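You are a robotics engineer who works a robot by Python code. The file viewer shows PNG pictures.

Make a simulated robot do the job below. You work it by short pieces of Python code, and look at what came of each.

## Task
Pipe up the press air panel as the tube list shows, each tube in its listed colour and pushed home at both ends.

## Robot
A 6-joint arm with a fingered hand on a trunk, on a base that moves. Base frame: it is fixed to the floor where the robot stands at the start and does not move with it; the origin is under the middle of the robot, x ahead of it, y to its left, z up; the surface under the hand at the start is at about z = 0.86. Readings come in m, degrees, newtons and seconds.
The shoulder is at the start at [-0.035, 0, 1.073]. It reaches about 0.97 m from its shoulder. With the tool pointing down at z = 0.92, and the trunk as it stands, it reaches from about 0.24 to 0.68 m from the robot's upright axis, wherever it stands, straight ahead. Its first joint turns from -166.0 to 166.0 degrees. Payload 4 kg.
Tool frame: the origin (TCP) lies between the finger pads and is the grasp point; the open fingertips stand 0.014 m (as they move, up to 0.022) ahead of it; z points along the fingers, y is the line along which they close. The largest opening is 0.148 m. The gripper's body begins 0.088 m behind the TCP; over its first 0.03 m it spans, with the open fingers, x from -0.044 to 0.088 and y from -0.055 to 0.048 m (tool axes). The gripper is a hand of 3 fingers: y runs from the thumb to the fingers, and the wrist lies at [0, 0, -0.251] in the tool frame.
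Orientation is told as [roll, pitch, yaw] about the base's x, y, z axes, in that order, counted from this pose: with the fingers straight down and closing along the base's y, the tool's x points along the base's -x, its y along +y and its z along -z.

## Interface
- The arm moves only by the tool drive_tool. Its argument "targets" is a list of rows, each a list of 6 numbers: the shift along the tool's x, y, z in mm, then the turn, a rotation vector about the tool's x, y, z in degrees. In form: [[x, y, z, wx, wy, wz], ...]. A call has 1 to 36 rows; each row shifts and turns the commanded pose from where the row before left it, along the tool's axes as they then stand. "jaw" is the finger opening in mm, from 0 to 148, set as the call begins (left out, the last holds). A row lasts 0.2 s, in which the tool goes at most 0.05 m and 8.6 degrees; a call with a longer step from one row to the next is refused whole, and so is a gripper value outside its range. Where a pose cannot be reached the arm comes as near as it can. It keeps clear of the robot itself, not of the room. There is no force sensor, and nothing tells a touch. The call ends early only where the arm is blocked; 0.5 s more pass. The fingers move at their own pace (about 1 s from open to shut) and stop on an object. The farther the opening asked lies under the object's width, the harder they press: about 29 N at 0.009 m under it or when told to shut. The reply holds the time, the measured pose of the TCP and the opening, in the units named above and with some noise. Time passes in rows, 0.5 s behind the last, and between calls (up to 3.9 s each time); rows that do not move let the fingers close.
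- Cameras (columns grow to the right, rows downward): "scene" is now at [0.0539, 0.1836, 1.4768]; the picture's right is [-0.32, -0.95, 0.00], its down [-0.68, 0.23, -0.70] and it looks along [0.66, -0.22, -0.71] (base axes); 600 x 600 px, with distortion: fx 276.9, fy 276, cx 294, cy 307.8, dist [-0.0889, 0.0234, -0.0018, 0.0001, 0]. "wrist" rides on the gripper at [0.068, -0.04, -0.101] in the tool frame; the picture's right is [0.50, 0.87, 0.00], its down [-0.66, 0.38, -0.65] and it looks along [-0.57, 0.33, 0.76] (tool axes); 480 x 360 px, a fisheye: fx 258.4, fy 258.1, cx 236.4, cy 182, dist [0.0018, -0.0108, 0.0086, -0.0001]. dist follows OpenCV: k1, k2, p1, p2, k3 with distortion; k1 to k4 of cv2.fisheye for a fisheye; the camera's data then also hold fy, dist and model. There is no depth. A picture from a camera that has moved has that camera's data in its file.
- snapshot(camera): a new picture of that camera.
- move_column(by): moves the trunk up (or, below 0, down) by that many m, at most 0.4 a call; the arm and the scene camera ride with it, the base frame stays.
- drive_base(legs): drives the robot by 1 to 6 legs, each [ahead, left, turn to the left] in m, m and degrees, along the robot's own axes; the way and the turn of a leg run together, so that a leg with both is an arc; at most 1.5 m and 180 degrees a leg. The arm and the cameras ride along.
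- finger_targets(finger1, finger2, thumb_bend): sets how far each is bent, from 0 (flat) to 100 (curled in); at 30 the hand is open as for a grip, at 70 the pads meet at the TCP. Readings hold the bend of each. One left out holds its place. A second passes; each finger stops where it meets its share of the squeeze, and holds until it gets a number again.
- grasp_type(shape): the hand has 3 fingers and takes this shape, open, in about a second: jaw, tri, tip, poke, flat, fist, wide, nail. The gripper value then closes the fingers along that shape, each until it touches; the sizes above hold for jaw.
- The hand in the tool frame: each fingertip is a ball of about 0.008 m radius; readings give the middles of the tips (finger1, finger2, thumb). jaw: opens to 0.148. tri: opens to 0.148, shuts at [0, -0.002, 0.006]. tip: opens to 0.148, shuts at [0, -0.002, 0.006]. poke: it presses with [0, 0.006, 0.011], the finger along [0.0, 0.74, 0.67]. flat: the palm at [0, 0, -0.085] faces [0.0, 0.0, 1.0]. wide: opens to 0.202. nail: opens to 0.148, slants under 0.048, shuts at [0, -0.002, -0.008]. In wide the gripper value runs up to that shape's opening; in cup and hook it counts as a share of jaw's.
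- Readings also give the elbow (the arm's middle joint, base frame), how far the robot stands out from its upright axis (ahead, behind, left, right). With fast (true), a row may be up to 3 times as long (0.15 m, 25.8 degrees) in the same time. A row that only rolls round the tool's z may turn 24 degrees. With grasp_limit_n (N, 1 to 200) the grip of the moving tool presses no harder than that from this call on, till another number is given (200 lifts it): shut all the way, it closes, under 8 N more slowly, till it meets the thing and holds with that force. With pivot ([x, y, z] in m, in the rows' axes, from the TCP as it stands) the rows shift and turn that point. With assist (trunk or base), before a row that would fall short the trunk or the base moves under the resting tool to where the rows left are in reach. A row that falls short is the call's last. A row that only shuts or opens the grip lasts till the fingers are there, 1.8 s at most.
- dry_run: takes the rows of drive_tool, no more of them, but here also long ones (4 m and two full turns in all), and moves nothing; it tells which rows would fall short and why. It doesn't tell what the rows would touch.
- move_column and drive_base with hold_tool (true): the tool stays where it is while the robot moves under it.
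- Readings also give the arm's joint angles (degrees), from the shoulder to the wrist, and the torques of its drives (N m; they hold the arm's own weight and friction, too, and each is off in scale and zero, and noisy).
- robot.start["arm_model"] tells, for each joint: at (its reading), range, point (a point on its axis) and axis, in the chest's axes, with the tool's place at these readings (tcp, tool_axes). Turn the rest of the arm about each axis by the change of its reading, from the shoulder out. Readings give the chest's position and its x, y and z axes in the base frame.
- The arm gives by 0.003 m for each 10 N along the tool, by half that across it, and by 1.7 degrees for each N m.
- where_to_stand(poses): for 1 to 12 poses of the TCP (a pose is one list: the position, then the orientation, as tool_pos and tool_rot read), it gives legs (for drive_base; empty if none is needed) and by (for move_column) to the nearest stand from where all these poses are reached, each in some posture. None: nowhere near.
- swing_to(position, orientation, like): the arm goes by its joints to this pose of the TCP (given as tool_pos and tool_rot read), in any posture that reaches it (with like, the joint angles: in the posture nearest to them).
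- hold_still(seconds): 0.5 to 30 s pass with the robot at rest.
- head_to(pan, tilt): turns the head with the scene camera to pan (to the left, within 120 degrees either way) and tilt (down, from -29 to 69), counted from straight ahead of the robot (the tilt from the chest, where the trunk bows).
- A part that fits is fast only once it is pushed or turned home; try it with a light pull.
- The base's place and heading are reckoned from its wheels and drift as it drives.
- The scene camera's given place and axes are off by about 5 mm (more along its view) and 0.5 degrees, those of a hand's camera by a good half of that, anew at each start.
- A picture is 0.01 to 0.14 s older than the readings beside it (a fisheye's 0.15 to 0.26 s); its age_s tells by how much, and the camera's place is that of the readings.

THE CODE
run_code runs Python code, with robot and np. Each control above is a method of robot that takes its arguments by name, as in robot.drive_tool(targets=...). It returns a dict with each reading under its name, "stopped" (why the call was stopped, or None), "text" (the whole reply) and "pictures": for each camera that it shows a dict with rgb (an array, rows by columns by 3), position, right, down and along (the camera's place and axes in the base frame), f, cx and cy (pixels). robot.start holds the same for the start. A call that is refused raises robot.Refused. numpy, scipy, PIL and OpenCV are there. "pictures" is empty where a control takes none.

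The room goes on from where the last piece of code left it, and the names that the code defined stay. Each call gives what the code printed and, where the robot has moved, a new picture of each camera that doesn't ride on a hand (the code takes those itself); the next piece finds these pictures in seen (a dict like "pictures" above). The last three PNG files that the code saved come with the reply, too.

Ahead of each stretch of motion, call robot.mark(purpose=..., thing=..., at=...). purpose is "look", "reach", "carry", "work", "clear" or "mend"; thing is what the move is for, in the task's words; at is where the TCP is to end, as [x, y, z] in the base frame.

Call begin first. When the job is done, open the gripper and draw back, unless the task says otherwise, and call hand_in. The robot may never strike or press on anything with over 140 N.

Request:
begin()

```text
The code runs in /workdir/runs/start0.
time: 0.0
tool_pos: [0.2731, 0.2122, 1.3273]
tool_rot: [0.0, 0.1, 0.0]
opening: 0.148
shape: jaw
bend: [30.0, 30.0, 30.0]
fingertips: [[0.0708, 0.0415, 0.0058], [-0.0704, 0.0399, 0.0062], [-0.0002, -0.0826, 0.0056]]
joint angles: [-44.3, -5.3, 0.0, 71.6, -7.1, 106.6, -48.2]
joint torques: [-1.04, -12.78, -0.14, -7.84, -0.03, 0.18, -0.04]
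elbow: [0.0312, 0.0011, 1.4418]
trunk travel left (down, up): [-0.225, 0.092]
robot x, y, heading: [-0.0019, 0.0012, 0.3]
stands out: [0.355, 0.302, 0.355, 0.26]
chest position: [-0.0643, -0.0003, 1.078]
chest axes: [[0.9857, 0.0, -0.1686], [0.0, 1.0, 0.0], [0.1686, 0.0, 0.9857]]
head pan, tilt: [-18.4, 45.6]
at 0 s; pictures: scene
```

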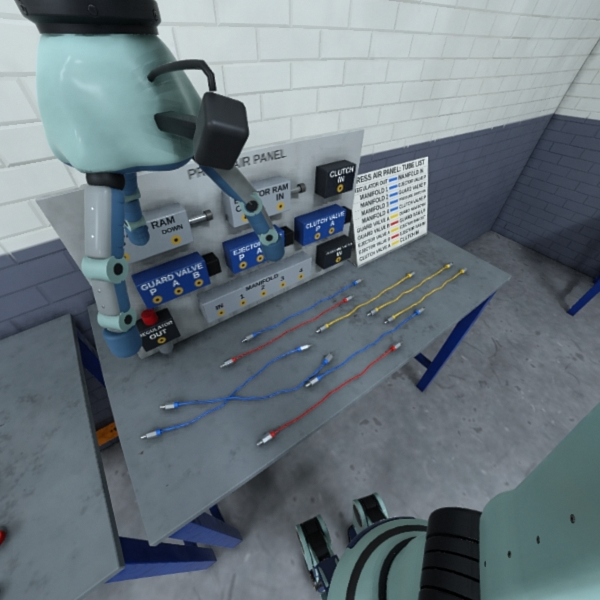

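```python
import json, cv2
from PIL import Image
for k,v in robot.start.items():
    if k!='pictures': print(k, v)
print(robot.start['pictures'].keys())
p=robot.start['pictures']['scene']
print({k:v for k,v in p.items() if k!='rgb'})
im=Image.fromarray(p['rgb'])
im.crop((330,130,470,290)).resize((1120,1280),Image.LANCZOS).save('a.png')
w=robot.snapshot(camera='wrist')
print(w.keys()); 
pw=w['pictures']['wrist']
print({k:v for k,v in pw.items() if k!='rgb'})
Image.fromarray(pw['rgb']).resize((960,720),Image.LANCZOS).save('b.png')
print(dir(robot))
```

```text
stopped None
text time: 0.0
tool_pos: [0.2731, 0.2122, 1.3273]
tool_rot: [0.0, 0.1, 0.0]
opening: 0.148
shape: jaw
bend: [30.0, 30.0, 30.0]
fingertips: [[0.0708, 0.0415, 0.0058], [-0.0704, 0.0399, 0.0062], [-0.0002, -0.0826, 0.0056]]
joint angles: [-44.3, -5.3, 0.0, 71.6, -7.1, 106.6, -48.2]
joint torques: [-1.04, -12.78, -0.14, -7.84, -0.03, 0.18, -0.04]
elbow: [0.0312, 0.0011, 1.4418]
trunk travel left (down, up): [-0.225, 0.092]
robot x, y, heading: [-0.0019, 0.0012, 0.3]
stands out: [0.355, 0.302, 0.355, 0.26]
chest position: [-0.0643, -0.0003, 1.078]
chest axes: [[0.9857, 0.0, -0.1686], [0.0, 1.0, 0.0], [0.1686, 0.0, 0.9857]]
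head pan, tilt: [-18.4, 45.6]
time 0.0
tool_pos [0.2731, 0.2122, 1.3273]
tool_rot [0.0, 0.1, 0.0]
opening 0.148
shape jaw
bend [30.0, 30.0, 30.0]
fingertips [[0.0708, 0.0415, 0.0058], [-0.0704, 0.0399, 0.0062], [-0.0002, -0.0826, 0.0056]]
joint angles [-44.3, -5.3, 0.0, 71.6, -7.1, 106.6, -48.2]
joint torques [-1.04, -12.78, -0.14, -7.84, -0.03, 0.18, -0.04]
elbow [0.0312, 0.0011, 1.4418]
trunk travel left (down, up) [-0.225, 0.092]
robot x, y, heading [-0.0019, 0.0012, 0.3]
stands out [0.355, 0.302, 0.355, 0.26]
chest position [-0.0643, -0.0003, 1.078]
chest axes [[0.9857, 0.0, -0.1686], [0.0, 1.0, 0.0], [0.1686, 0.0, 0.9857]]
head pan, tilt [-18.4, 45.6]
arm_model {'at': [-44.28, -5.33, 0.0, 71.59, -7.08, 106.63, -48.17], 'range': [[-164.0, 164.0], [-84.0, 118.0], [0.0, 0.0], [2.0, 147.0], [-164.0, 164.0], [-115.0, 115.0], [-172.0, 172.0]], 'point': [[0.03, 0.0, -0.1675], [0.03, 0.0, 0.0], [0.0225, -0.0073, 0.1118], [0.0322, 0.0021, 0.3763], [0.0937, 0.0621, 0.4556], [0.2477, 0.2123, 0.5502], [0.2596, 0.2123, 0.4813]], 'axis': [[0.0, 0.0, -1.0], [-0.6981, 0.716, 0.0], [0.0, 0.0, 0.0], [-0.6981, 0.716, 0.0], [0.6554, 0.639, 0.4026], [-0.6573, 0.7452, -0.1128], [0.1689, -0.0002, -0.9856]], 'slides': [False, False, False, False, False, False, False], 'tcp': [0.2901, 0.2123, 0.3032], 'tool_axes': [[-0.9856, 0.0001, -0.1689], [0.0001, 1.0, -0.0001], [0.1689, -0.0002, -0.9856]]}
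dict_keys(['scene', 'wrist'])
{'position': array([0.0539, 0.1836, 1.4768]), 'right': array([-0.3164, -0.9486,  0.    ]), 'down': array([-0.6777,  0.226 , -0.6997]), 'along': array([ 0.6638, -0.2214, -0.7144]), 'f': 276.9, 'cx': 294.0, 'cy': 307.8, 'fy': 276.0, 'dist': array([-0.0889,  0.0234, -0.0018,  0.0001,  0.    ]), 'model': 'radial', 'age_s': 0.034}
dict_keys(['stopped', 'text', 'taken', 'pictures'])
{'position': array([0.2041, 0.1728, 1.4278]), 'right': array([-4.999e-01,  8.661e-01, -1.000e-04]), 'down': array([0.6546, 0.3778, 0.6548]), 'along': array([ 0.5671,  0.3272, -0.7558]), 'f': 258.4, 'cx': 236.4, 'cy': 182.0, 'fy': 258.1, 'dist': array([ 0.0018, -0.0108,  0.0086, -0.0001]), 'model': 'fisheye', 'age_s': 0.189}
['Refused', '__class__', '__delattr__', '__dict__', '__dir__', '__doc__', '__eq__', '__firstlineno__', '__format__', '__ge__', '__getattr__', '__getattribute__', '__getstate__', '__gt__', '__hash__', '__init__', '__init_subclass__', '__le__', '__lt__', '__module__', '__ne__', '__new__', '__reduce__', '__reduce_ex__', '__repr__', '__setattr__', '__sizeof__', '__static_attributes__', '__str__', '__subclasshook__', '__weakref__', '_answer', '_n', 'start']
at 0 s; pictures: a.png, b.png
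```

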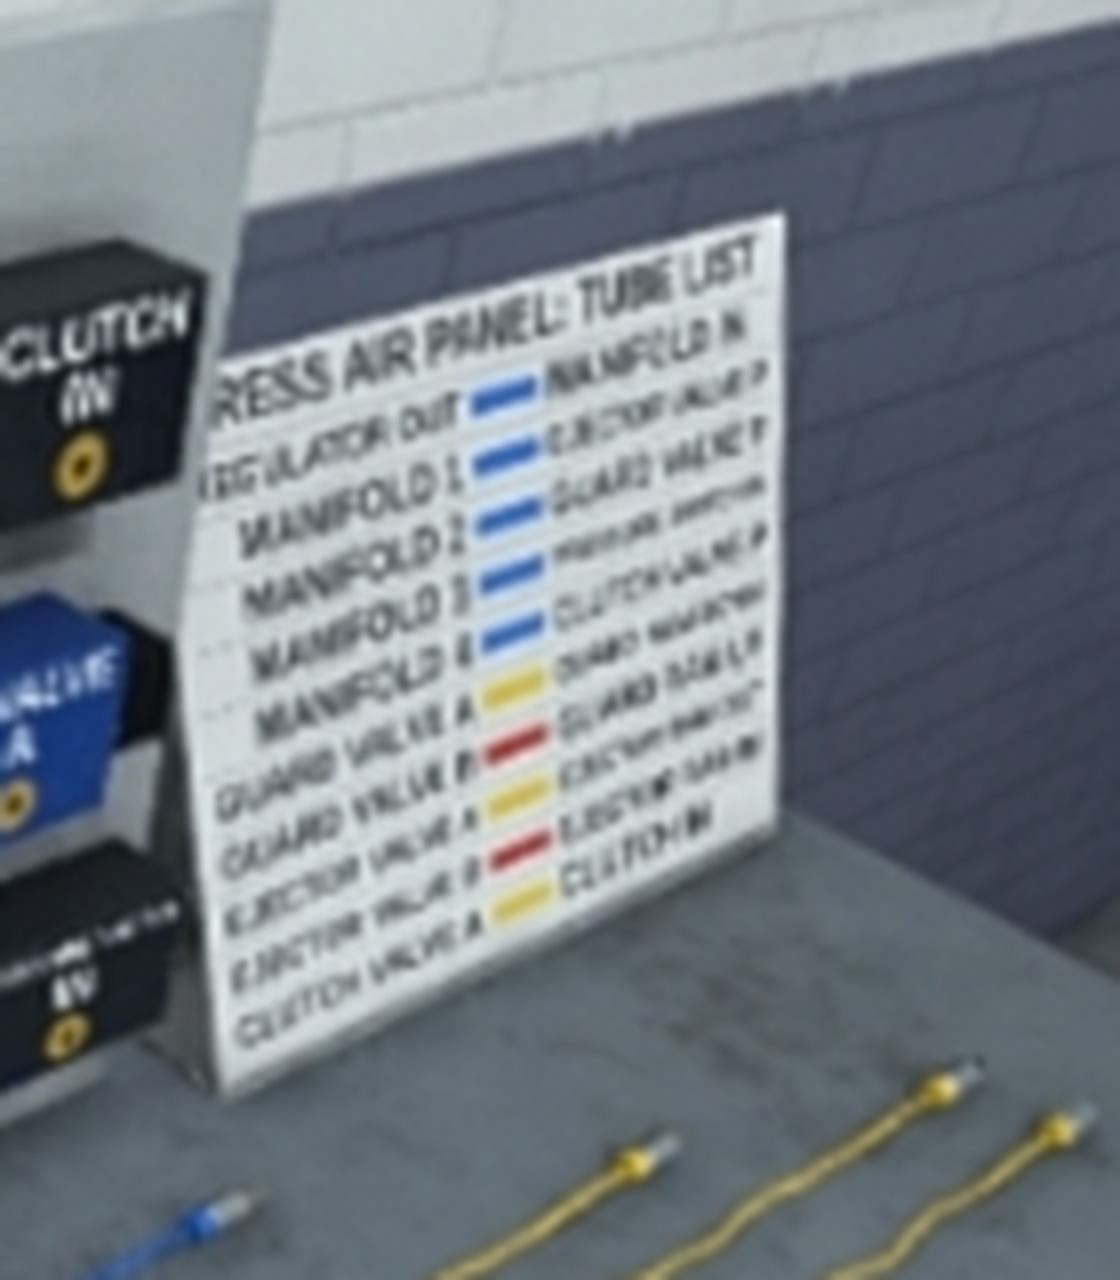

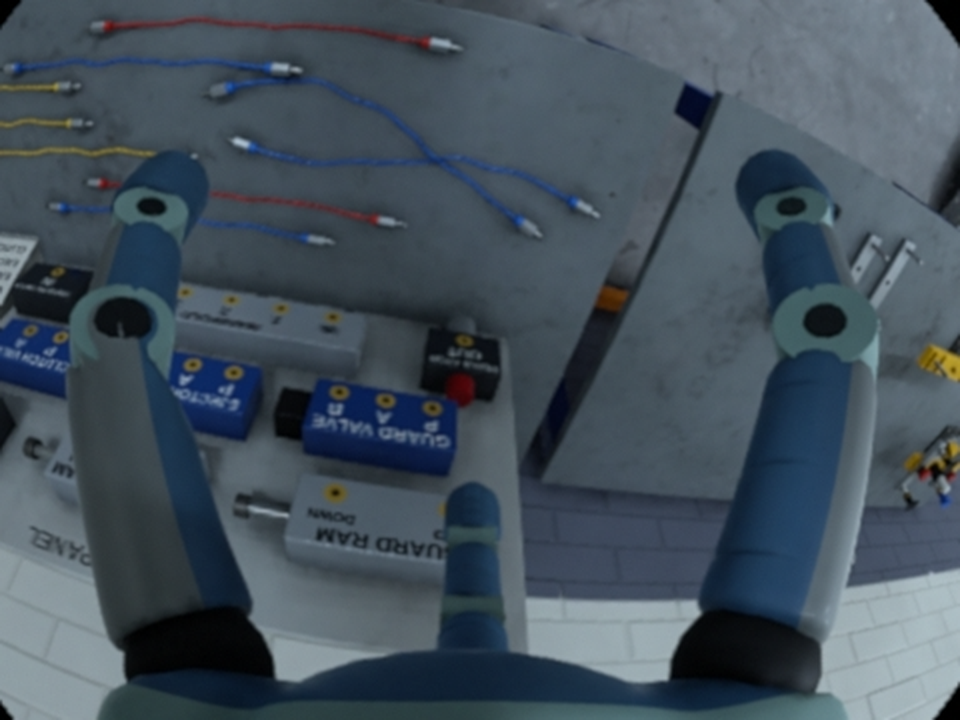

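```python
def stack(cam,n=6):
    ims=[];
    for i in range(n):
        p=robot.snapshot(camera=cam)['pictures'][cam]; ims.append(p['rgb'].astype(float))
    p=dict(p); p['rgb']=np.mean(ims,0).round().astype(np.uint8); return p
S0=stack('scene'); W0=stack('wrist')
def crop(p,box,s,name):
    im=Image.fromarray(p['rgb']).crop(box); im=im.resize((im.width*s,im.height*s),Image.BICUBIC); im.save(name)
crop(S0,(120,250,480,470),4,'a.png')
crop(S0,(100,130,380,370),5,'b.png')
crop(W0,(0,0,320,300),4,'c.png')
```

```text
at 0 s; pictures: a.png, b.png, c.png
```

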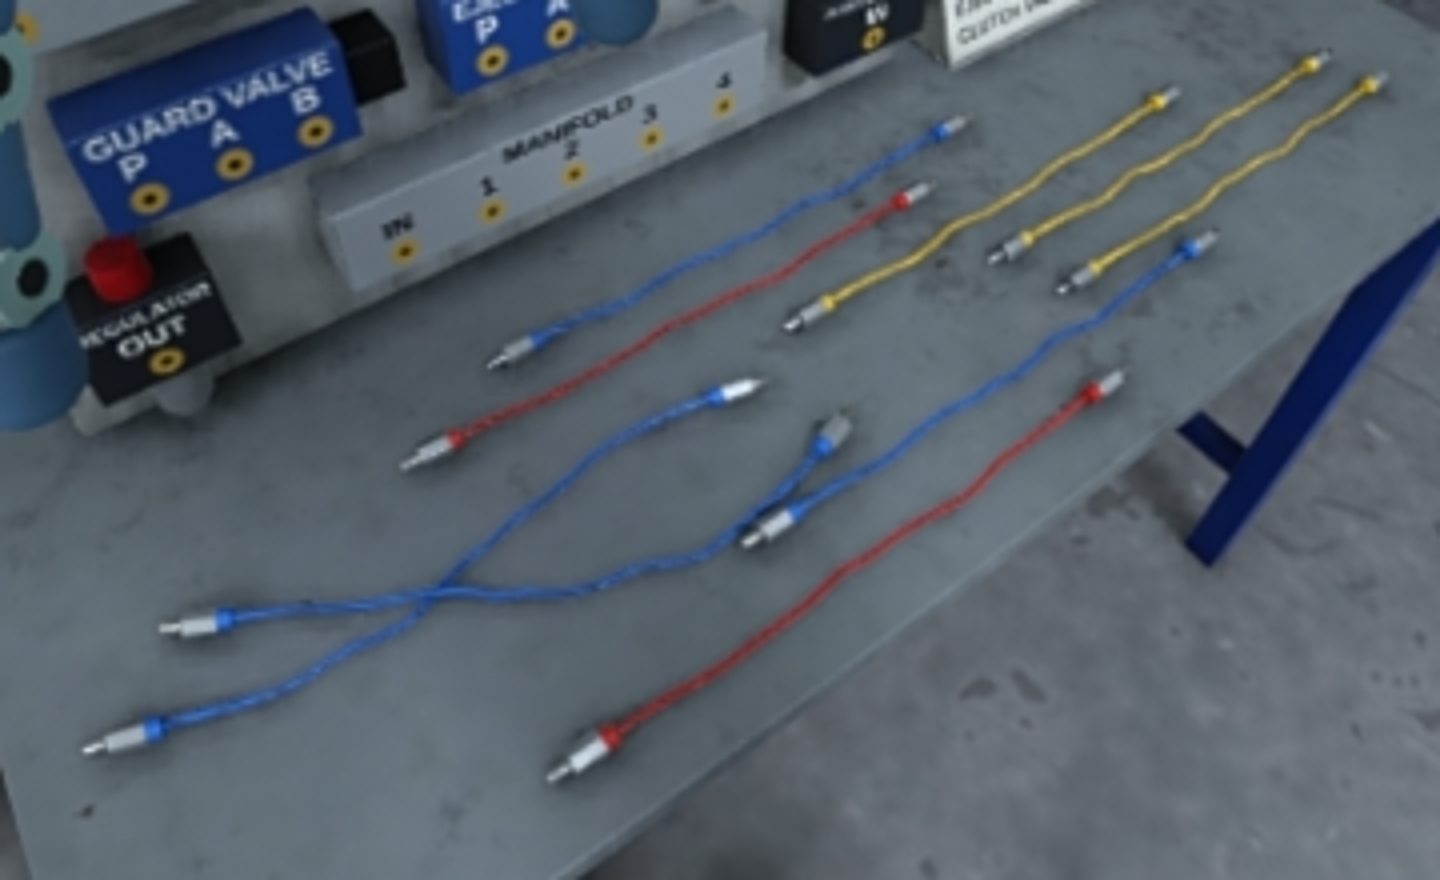

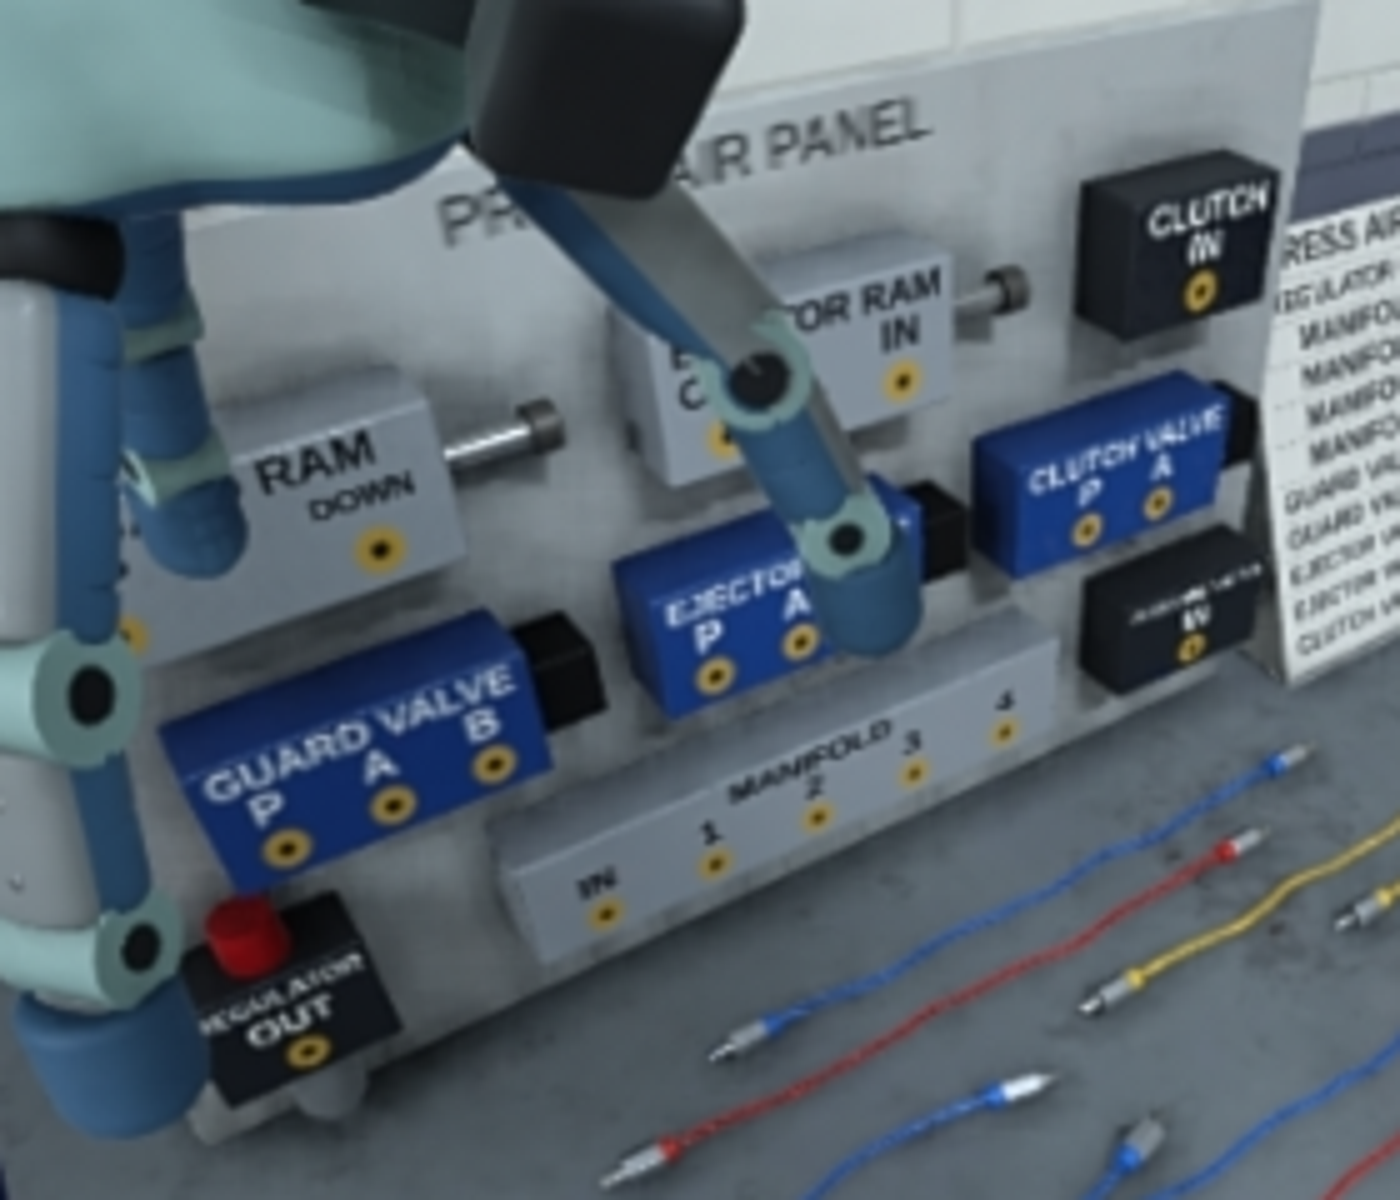

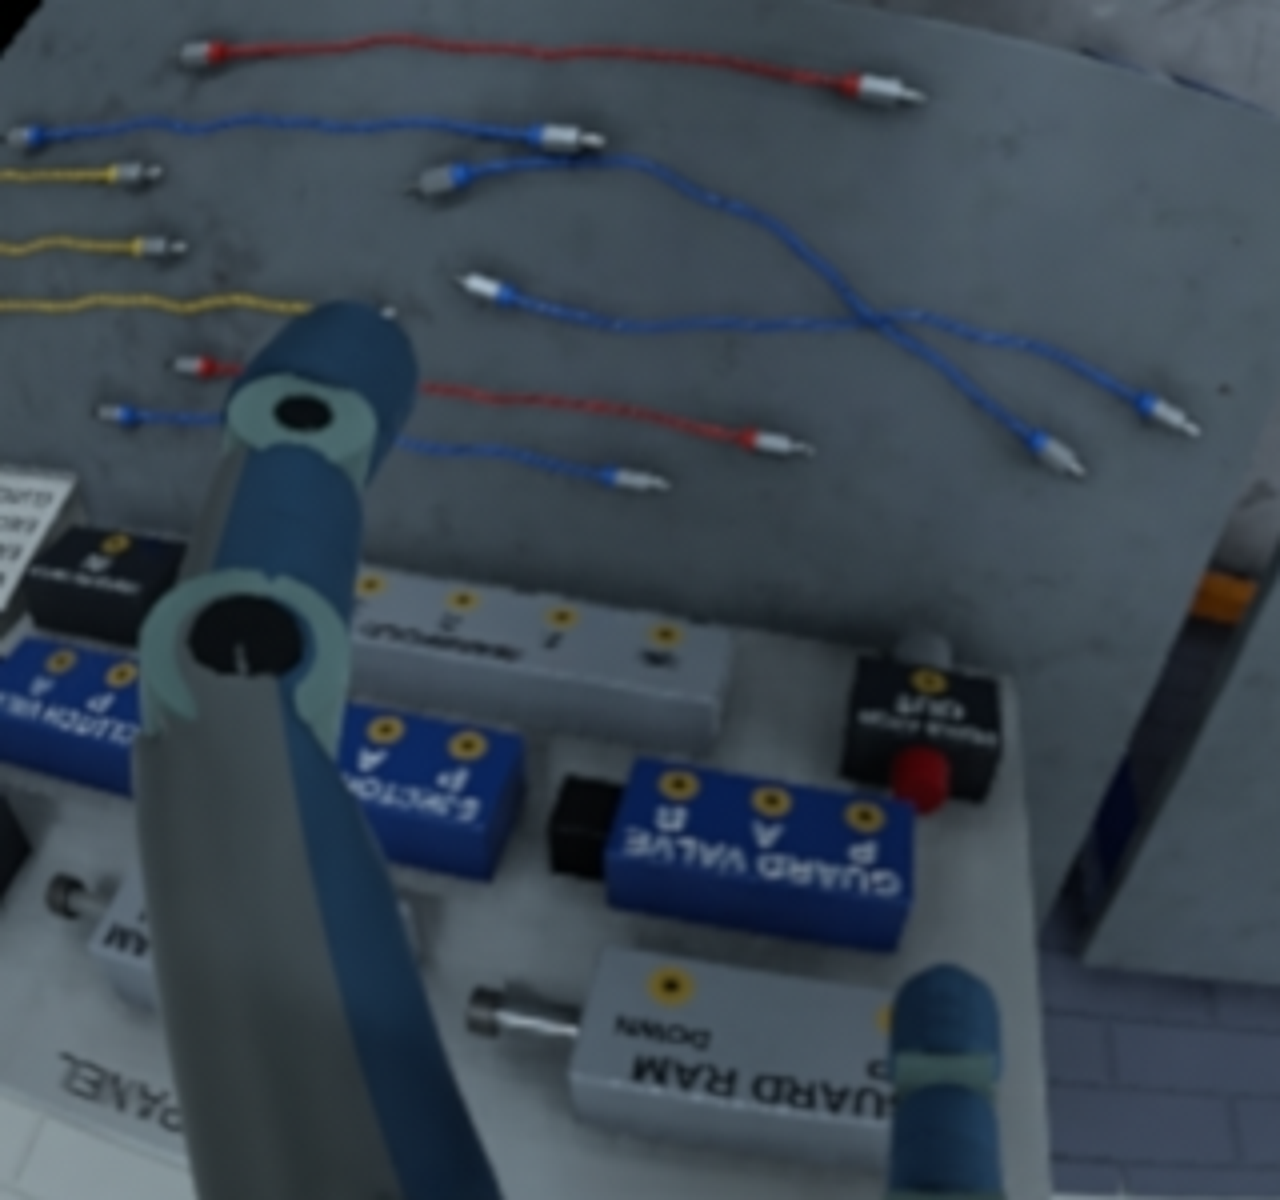

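```python
from scipy.spatial.transform import Rotation as Rot
from scipy.optimize import least_squares
def camR(p): return np.array([p['right'],p['down'],p['along']],float)  # rows
def Kmat(p): return np.array([[p['f'],0,p['cx']],[0,p.get('fy',p['f']),p['cy']],[0,0,1.]])
def ray(p,uv):
    uv=np.array(uv,float).reshape(-1,1,2)
    if p['model']=='fisheye':
        x=(uv[:,0,0]-p['cx'])/p['f']; y=(uv[:,0,1]-p['cy'])/p['fy']; td=np.hypot(x,y); th=td.copy(); k=p['dist']
        for i in range(20):
            t2=th*th; th=th-(th*(1+k[0]*t2+k[1]*t2**2+k[2]*t2**3+k[3]*t2**4)-td)/(1+3*k[0]*t2+5*k[1]*t2**2+7*k[2]*t2**3+9*k[3]*t2**4)
        s=np.sin(th)/np.maximum(td,1e-9); d=np.c_[x*s,y*s,np.cos(th)]
    else:
        n=cv2.undistortPointsIter(uv,Kmat(p),np.array(p['dist']),None,None,(3,100,1e-10)).reshape(-1,2); d=np.c_[n,np.ones(len(n))]
    d=d@camR(p); return d/np.linalg.norm(d,axis=1)[:,None]
def proj(p,X):
    X=np.array(X,float).reshape(-1,3); c=(X-p['position'])@camR(p).T; k=p['dist']
    if p['model']=='fisheye':
        r=np.hypot(c[:,0],c[:,1]); th=np.arctan2(r,c[:,2]); t2=th*th; td=th*(1+k[0]*t2+k[1]*t2**2+k[2]*t2**3+k[3]*t2**4); s=td/np.maximum(r,1e-12)
        return np.c_[c[:,0]*s*p['f']+p['cx'],c[:,1]*s*p['fy']+p['cy']]
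    x=c[:,0]/c[:,2]; y=c[:,1]/c[:,2]; r2=x*x+y*y; g=1+k[0]*r2+k[1]*r2**2+k[4]*r2**3
    xd=x*g+2*k[2]*x*y+k[3]*(r2+2*x*x); yd=y*g+k[2]*(r2+2*y*y)+2*k[3]*x*y
    return np.c_[xd*p['f']+p['cx'],yd*p['fy']+p['cy']]
def onz(p,uv,z):
    d=ray(p,uv); t=(z-p['position'][2])/d[:,2]; return p['position']+d*t[:,None]
def tri(obs):
    A=np.zeros((3,3)); b=np.zeros(3)
    for p,uv in obs:
        d=ray(p,uv)[0]; M=np.eye(3)-np.outer(d,d); A+=M; b+=M@p['position']
    X=np.linalg.solve(A,b); return X,[ (proj(p,X)[0]-uv).round(1) for p,uv in obs]
np.set_printoptions(precision=4,suppress=True,linewidth=160)
def sb(x,y): return (100+(x+.5)/5-.5,130+(y+.5)/5-.5)
def sa(x,y): return (120+(x+.5)/4-.5,250+(y+.5)/4-.5)
def wc(x,y): return ((x+.5)/4-.5,(y+.5)/4-.5)
pp={'REG':(sb(308,1051),wc(930,681)),'MIN':(sb(606,914),wc(666,634)),'M1':(sb(715,863),wc(562,616)),'M2':(sb(818,817),wc(463,599)),'M3':(sb(914,773),wc(371,584)),
'GP':(sb(287,848),wc(865,817)),'GA':(sb(393,805),wc(771,801)),'GB':(sb(494,764),wc(679,785)),'EP':(sb(715,676),wc(468,745)),'EA':(sb(801,641),wc(385,729)),
'GD':(sb(380,550),wc(671,986)),'PS':(sb(1191,649),wc(116,544)),'CP':(sb(1086,529),wc(121,675)),'CA':(sb(1158,502),wc(62,661))}
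for k,(a,b) in pp.items(): print(k,*tri([(S0,a),(W0,b)]))
print()
for a,b in [(sa(610,738),wc(850,86)),(sa(1092,392),wc(216,52)),(sa(155,729),wc(1148,404)),(sa(225,619),wc(1038,441)),(sa(716,396),wc(507,294)),(sa(824,446),wc(458,175)),(sa(455,440),wc(750,438)),(sa(538,341),wc(610,476))]:
    print(*tri([(S0,a),(W0,b)]),onz(S0,a,0.865))
```

```text
REG [0.532  0.3546 0.9574] [array([2.2, 0.3]), array([1.5, 1.5])]
MIN [0.5587 0.2036 0.9785] [array([ 1.6, -0.2]), array([1.5, 0.8])]
M1 [0.5654 0.1462 0.9906] [array([ 1.2, -0.3]), array([1.3, 0.5])]
M2 [0.5784 0.0903 0.9946] [array([ 0.8, -0.3]), array([0.9, 0.2])]
M3 [0.5927 0.0353 0.9975] [array([ 0.4, -0.2]), array([0.5, 0. ])]
GP [0.5436 0.3252 1.0725] [array([2.3, 0.6]), array([1.6, 1.8])]
GA [0.5503 0.2782 1.0788] [array([2.3, 0.4]), array([1.8, 1.7])]
GB [0.5521 0.2325 1.0889] [array([2. , 0.1]), array([1.7, 1.3])]
EP [0.5556 0.1329 1.1109] [array([ 1.1, -0.3]), array([1.2, 0.4])]
EA [0.5607 0.0934 1.117 ] [array([ 0.6, -0.3]), array([0.7, 0.1])]
GD [0.5533 0.2495 1.1976] [array([2.5, 0.9]), array([1.8, 2.2])]
PS [ 0.6637 -0.1585  0.9839] [array([-0.2,  0.3]), array([-0.4,  0.1])]
CP [ 0.6198 -0.0649  1.1084] [array([-0.3,  0.4]), array([-0.6,  0.2])]
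CA [ 0.6439 -0.1154  1.1005] [array([-0.5,  0.8]), array([-1. ,  0.4])]

[0.2723 0.1576 0.8658] [array([ 1.3, -0.4]), array([1.3, 0.6])] [[0.2726 0.1606 0.865 ]]
[ 0.3799 -0.2005  0.8851] [array([-0.1,  0. ]), array([-0.1,  0. ])] [[ 0.3911 -0.2139  0.865 ]]
[0.3475 0.3936 0.8712] [array([1.8, 0. ]), array([1.1, 1.1])] [[0.3517 0.3996 0.865 ]]
[0.4007 0.3514 0.874 ] [array([ 2., -0.]), array([1.4, 1.2])] [[0.4073 0.3585 0.865 ]]
[0.4485 0.0382 0.8986] [array([ 0.5, -0.2]), array([0.6, 0.1])] [[0.4711 0.0312 0.865 ]]
[ 0.4003 -0.0178  0.8835] [array([ 0.5, -0.3]), array([0.7, 0.1])] [[ 0.4106 -0.0224  0.865 ]]
[0.474  0.2015 0.8884] [array([ 1.4, -0.3]), array([1.3, 0.7])] [[0.4911 0.2059 0.865 ]]
[0.5325 0.1348 0.8937] [array([ 0.9, -0.3]), array([1. , 0.4])] [[0.556  0.1351 0.865 ]]
at 0 s; pictures: none, as the robot has not moved
```

```python
robot.mark(purpose="look",thing="tube list and tubes",at=[0.273,0.212,1.327])
r=robot.head_to(pan=-40,tilt=35)
print(r['text'])
S1=stack('scene',8)
print({k:v for k,v in S1.items() if k!='rgb'})
crop(S1,(0,0,600,600),2,'a.png')
```

```text
time: 1.2
tool_pos: [0.2731, 0.2122, 1.3272]
tool_rot: [0.0, 0.1, 0.0]
opening: 0.148
shape: jaw
bend: [30.0, 30.0, 30.0]
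fingertips: [[0.0708, 0.0415, 0.0058], [-0.0704, 0.0399, 0.0062], [-0.0002, -0.0826, 0.0056]]
joint angles: [-44.3, -5.3, 0.0, 71.6, -7.1, 106.6, -48.2]
joint torques: [-1.35, -12.72, -0.01, -7.98, -0.03, 0.22, -0.04]
elbow: [0.0312, 0.0011, 1.4418]
trunk travel left (down, up): [-0.225, 0.092]
robot x, y, heading: [-0.0019, 0.0012, 0.3]
stands out: [0.355, 0.302, 0.366, 0.26]
chest position: [-0.0643, -0.0003, 1.078]
chest axes: [[0.9857, 0.0, -0.1686], [0.0, 1.0, 0.0], [0.1686, 0.0, 0.9857]]
head pan, tilt: [-39.9, 35.1]
{'position': array([0.0446, 0.1517, 1.4928]), 'right': array([-0.6415, -0.7671,  0.    ]), 'down': array([-0.441 ,  0.3688, -0.8182]), 'along': array([ 0.6277, -0.5249, -0.5749]), 'f': 276.9, 'cx': 294.0, 'cy': 307.8, 'fy': 276.0, 'dist': array([-0.0889,  0.0234, -0.0018,  0.0001,  0.    ]), 'model': 'radial', 'age_s': 0.045}
at 1 s; pictures: scene, a.png
```

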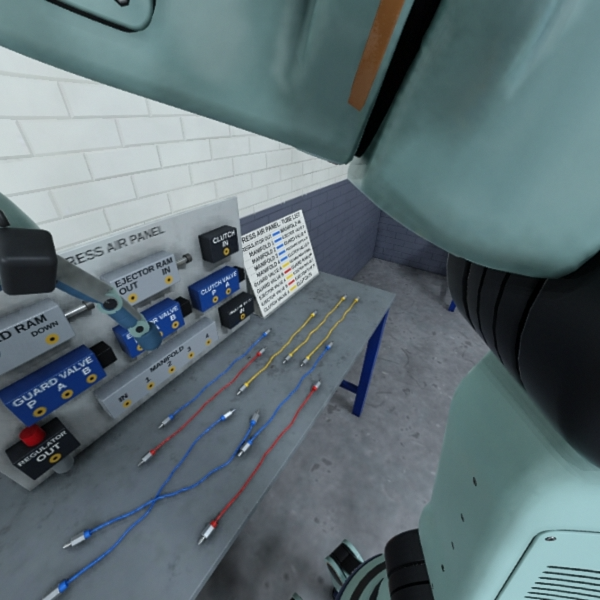

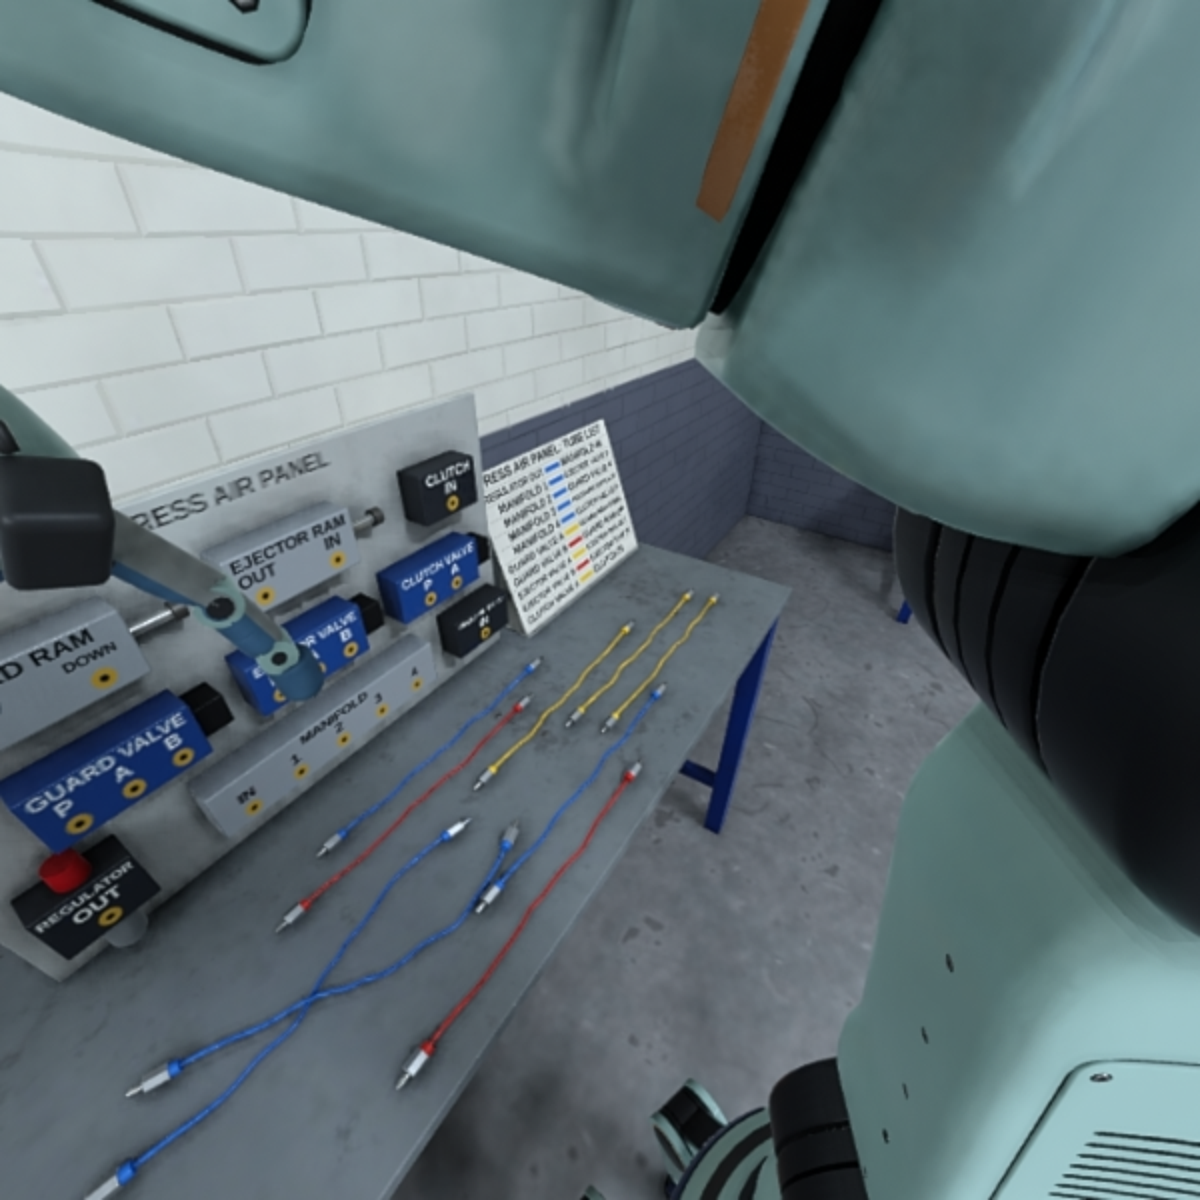

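```python
def crop(p,box,s,name,gam=1.0):
    a=p['rgb']
    if gam!=1: a=(255*(a/255.)**gam).astype(np.uint8)
    im=Image.fromarray(a).crop(box); im=im.resize((im.width*s,im.height*s),Image.BICUBIC); im.save(name)
crop(S1,(180,380,300,480),10,'a.png')
crop(W0,(90,15,210,95),10,'b.png',0.7)
crop(S1,(30,440,260,600),6,'c.png')
```

```text
at 1 s; pictures: a.png, b.png, c.png
```

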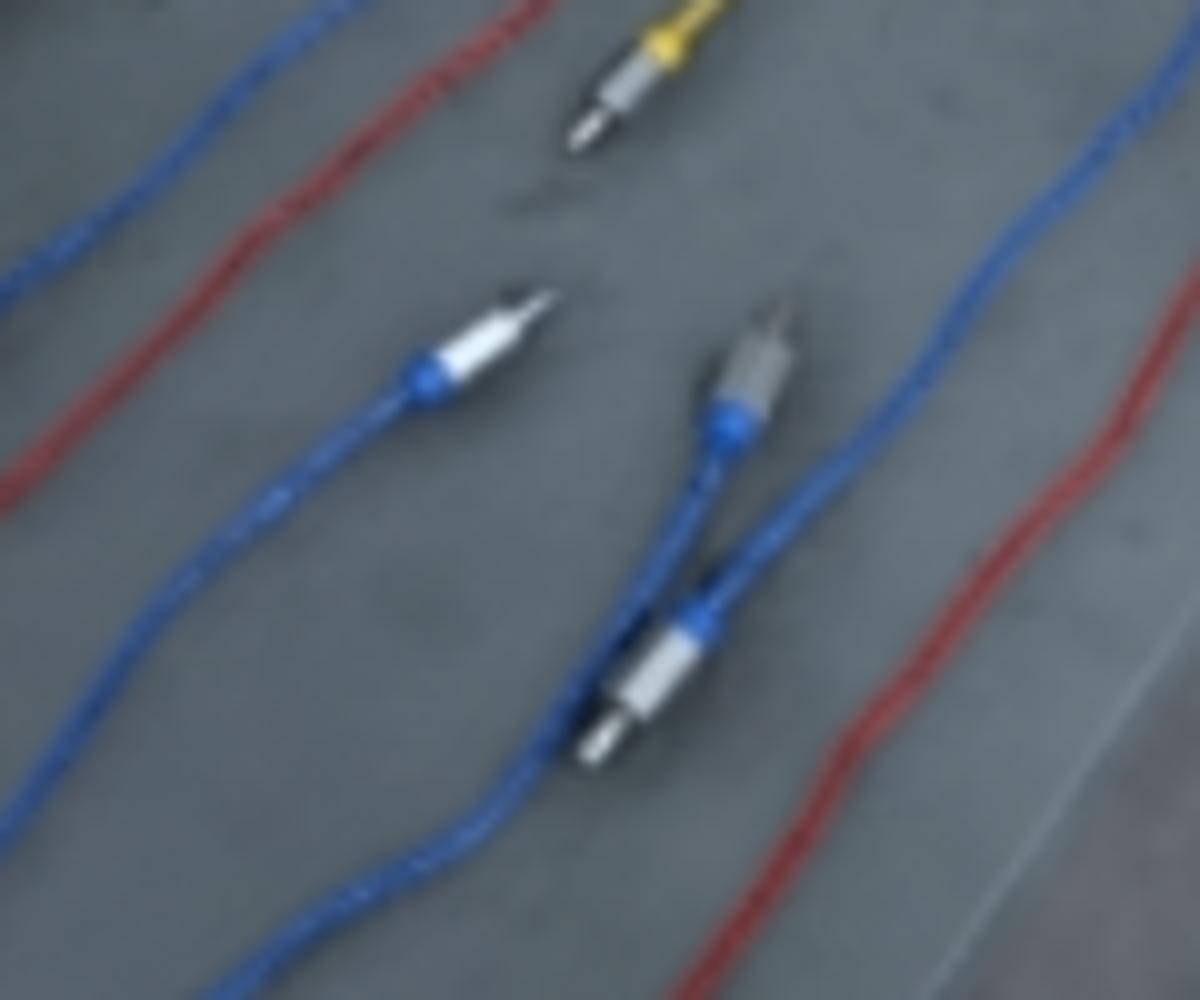

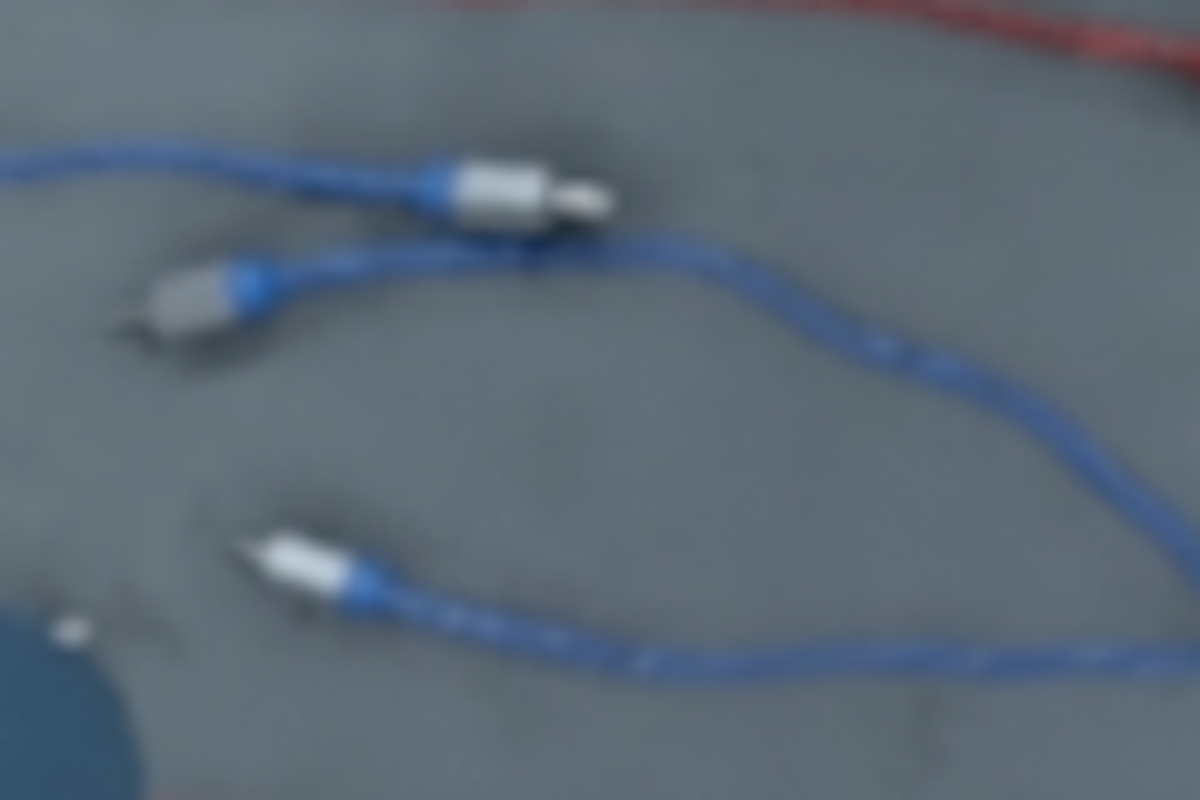

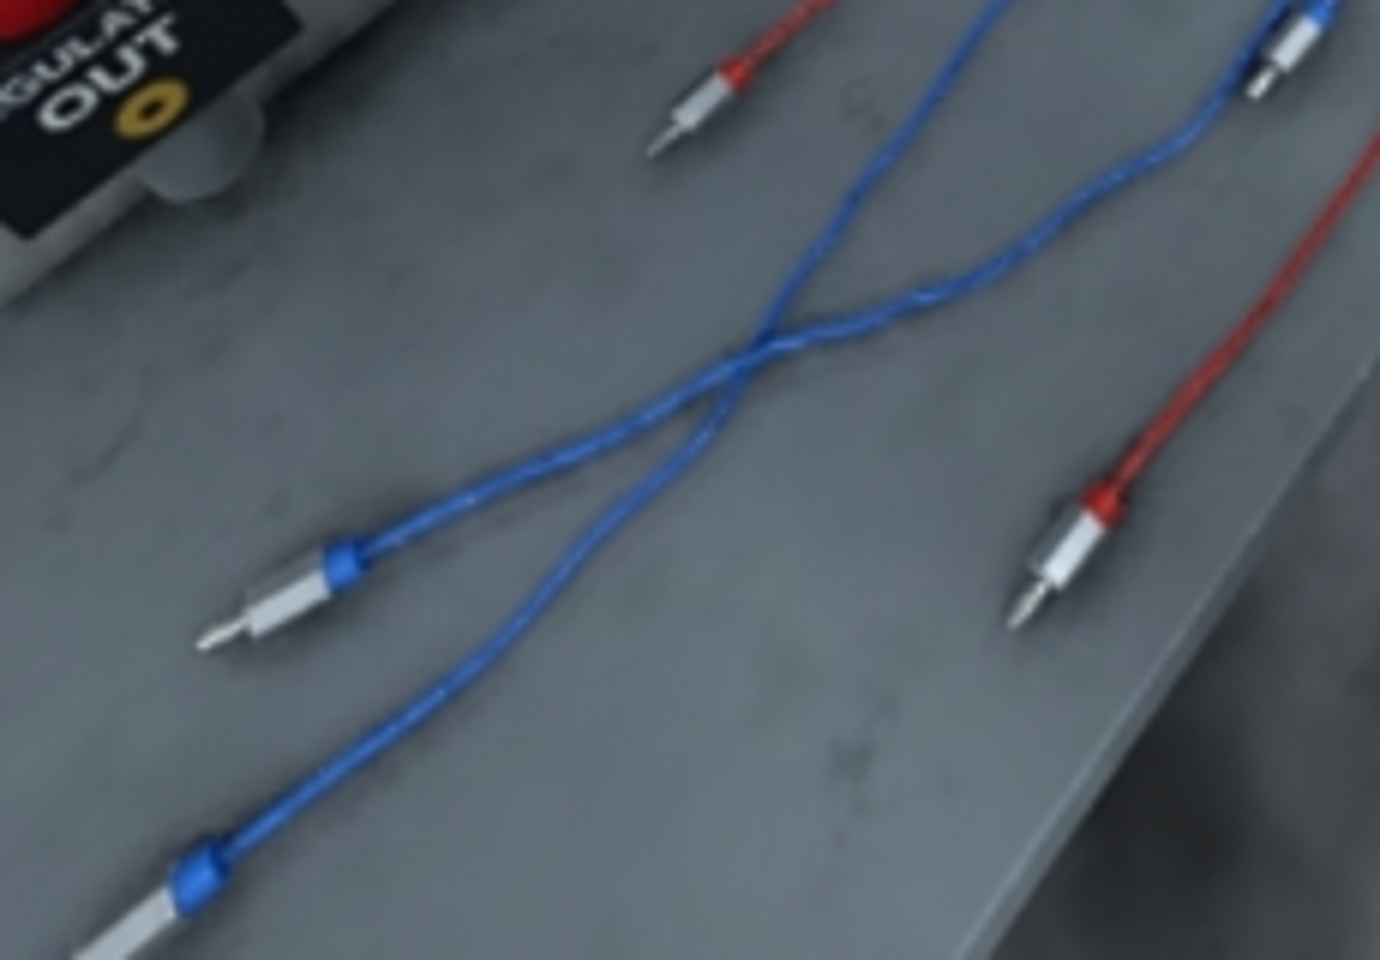

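```python
robot.mark(purpose="look",thing="fifth blue tube",at=[0.273,0.212,1.327])
r=robot.head_to(pan=25,tilt=60)
S2=stack('scene',8)
crop(S2,(0,0,600,600),2,'a.png')
crop(W0,(240,0,480,300),4,'b.png',0.7)
```

```text
at 4 s; pictures: scene, a.png, b.png
```

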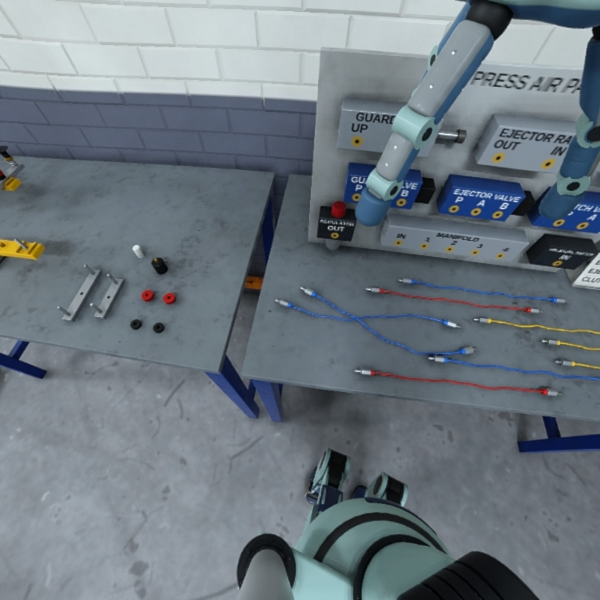

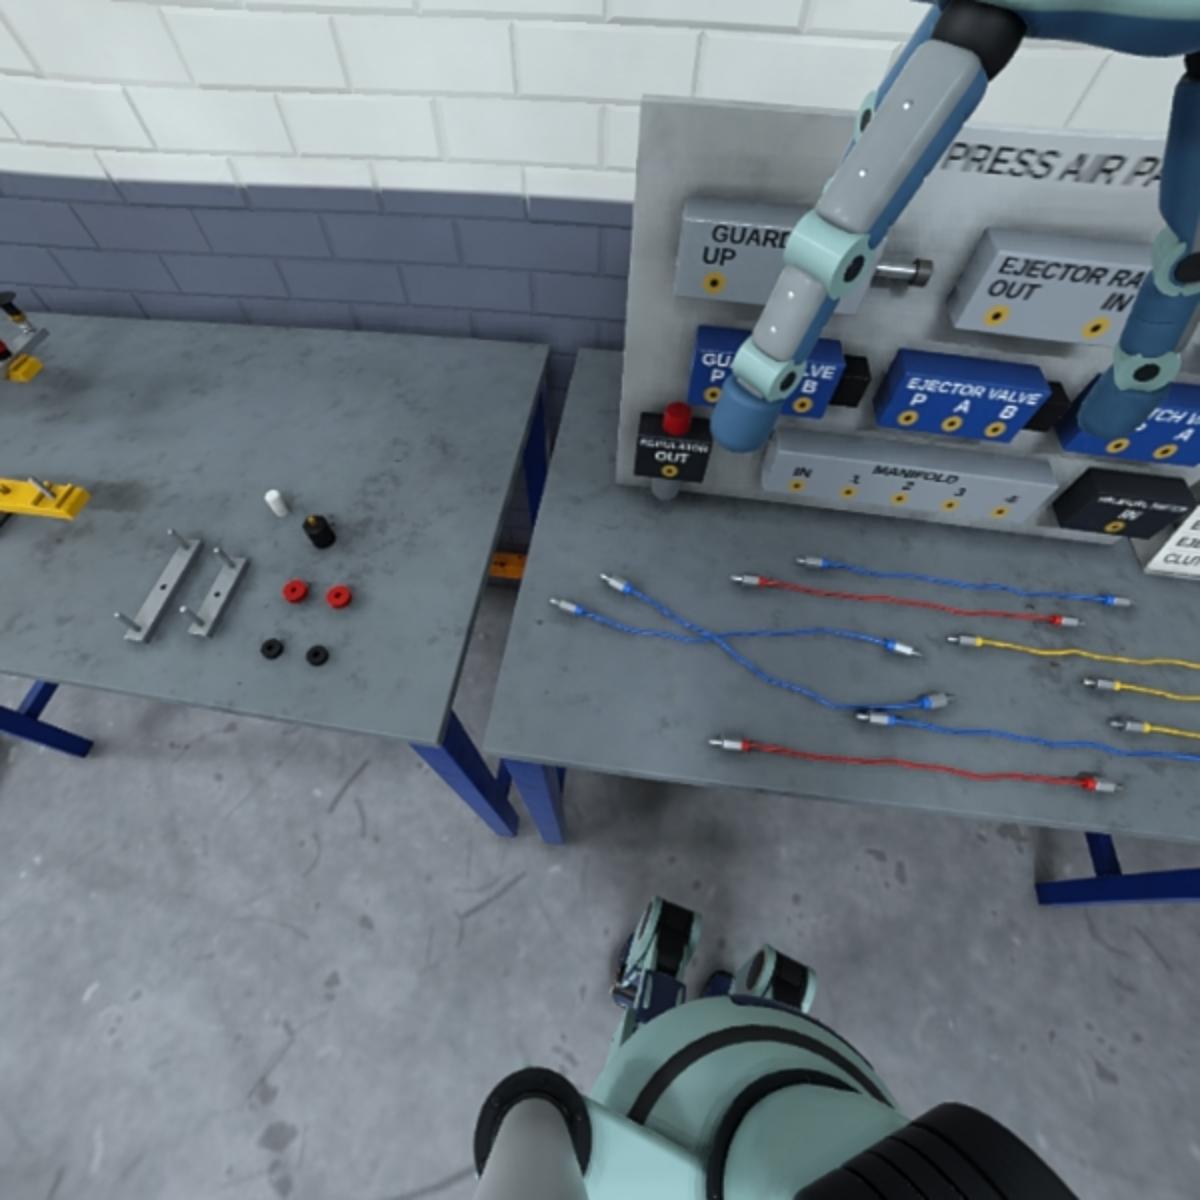

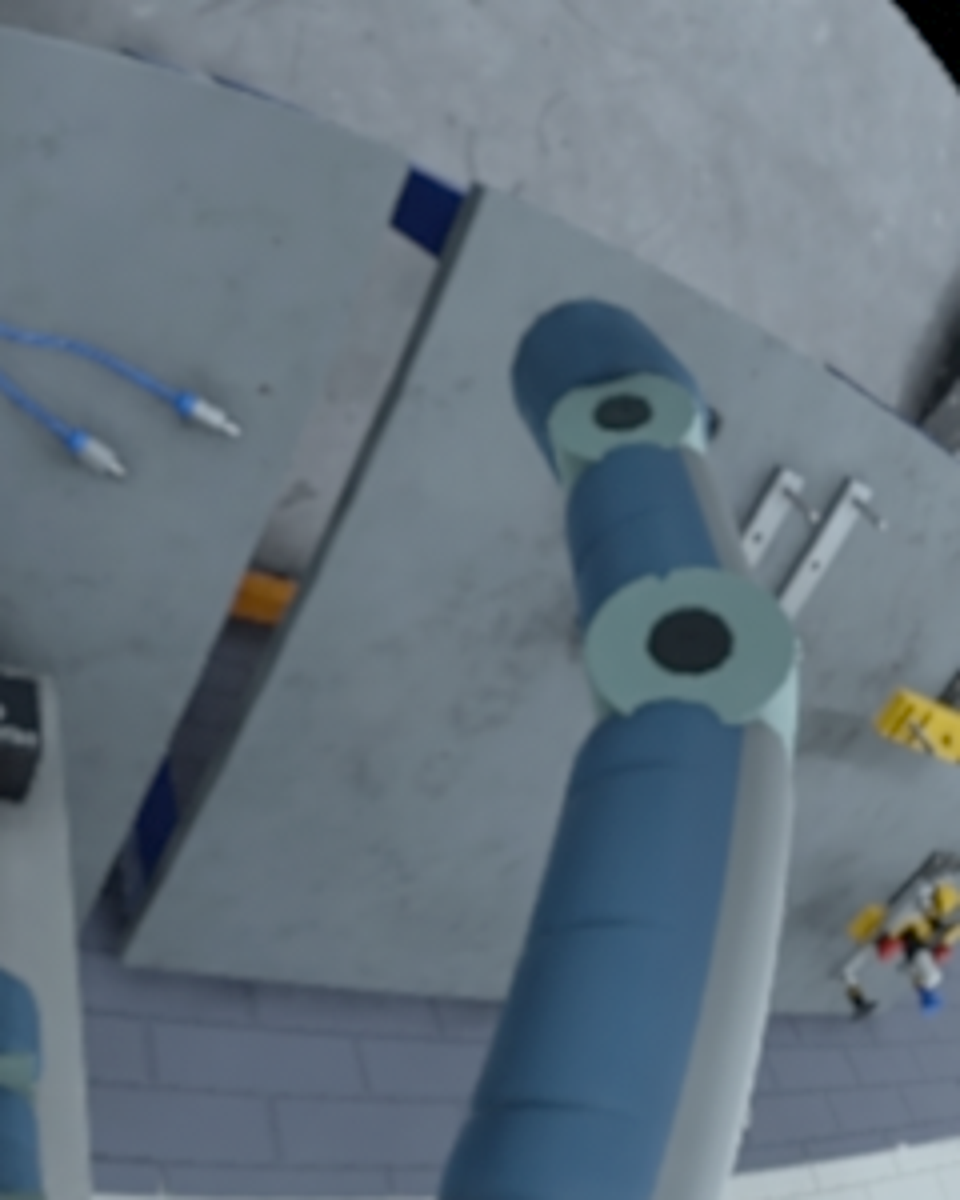

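```python
crop(S2,(280,430,420,540),9,'a.png',0.8)
crop(S0,(270,470,430,600),8,'b.png',0.8)
crop(S2,(280,30,600,300),4,'c.png',0.9)
```

```text
at 4 s; pictures: a.png, b.png, c.png
```

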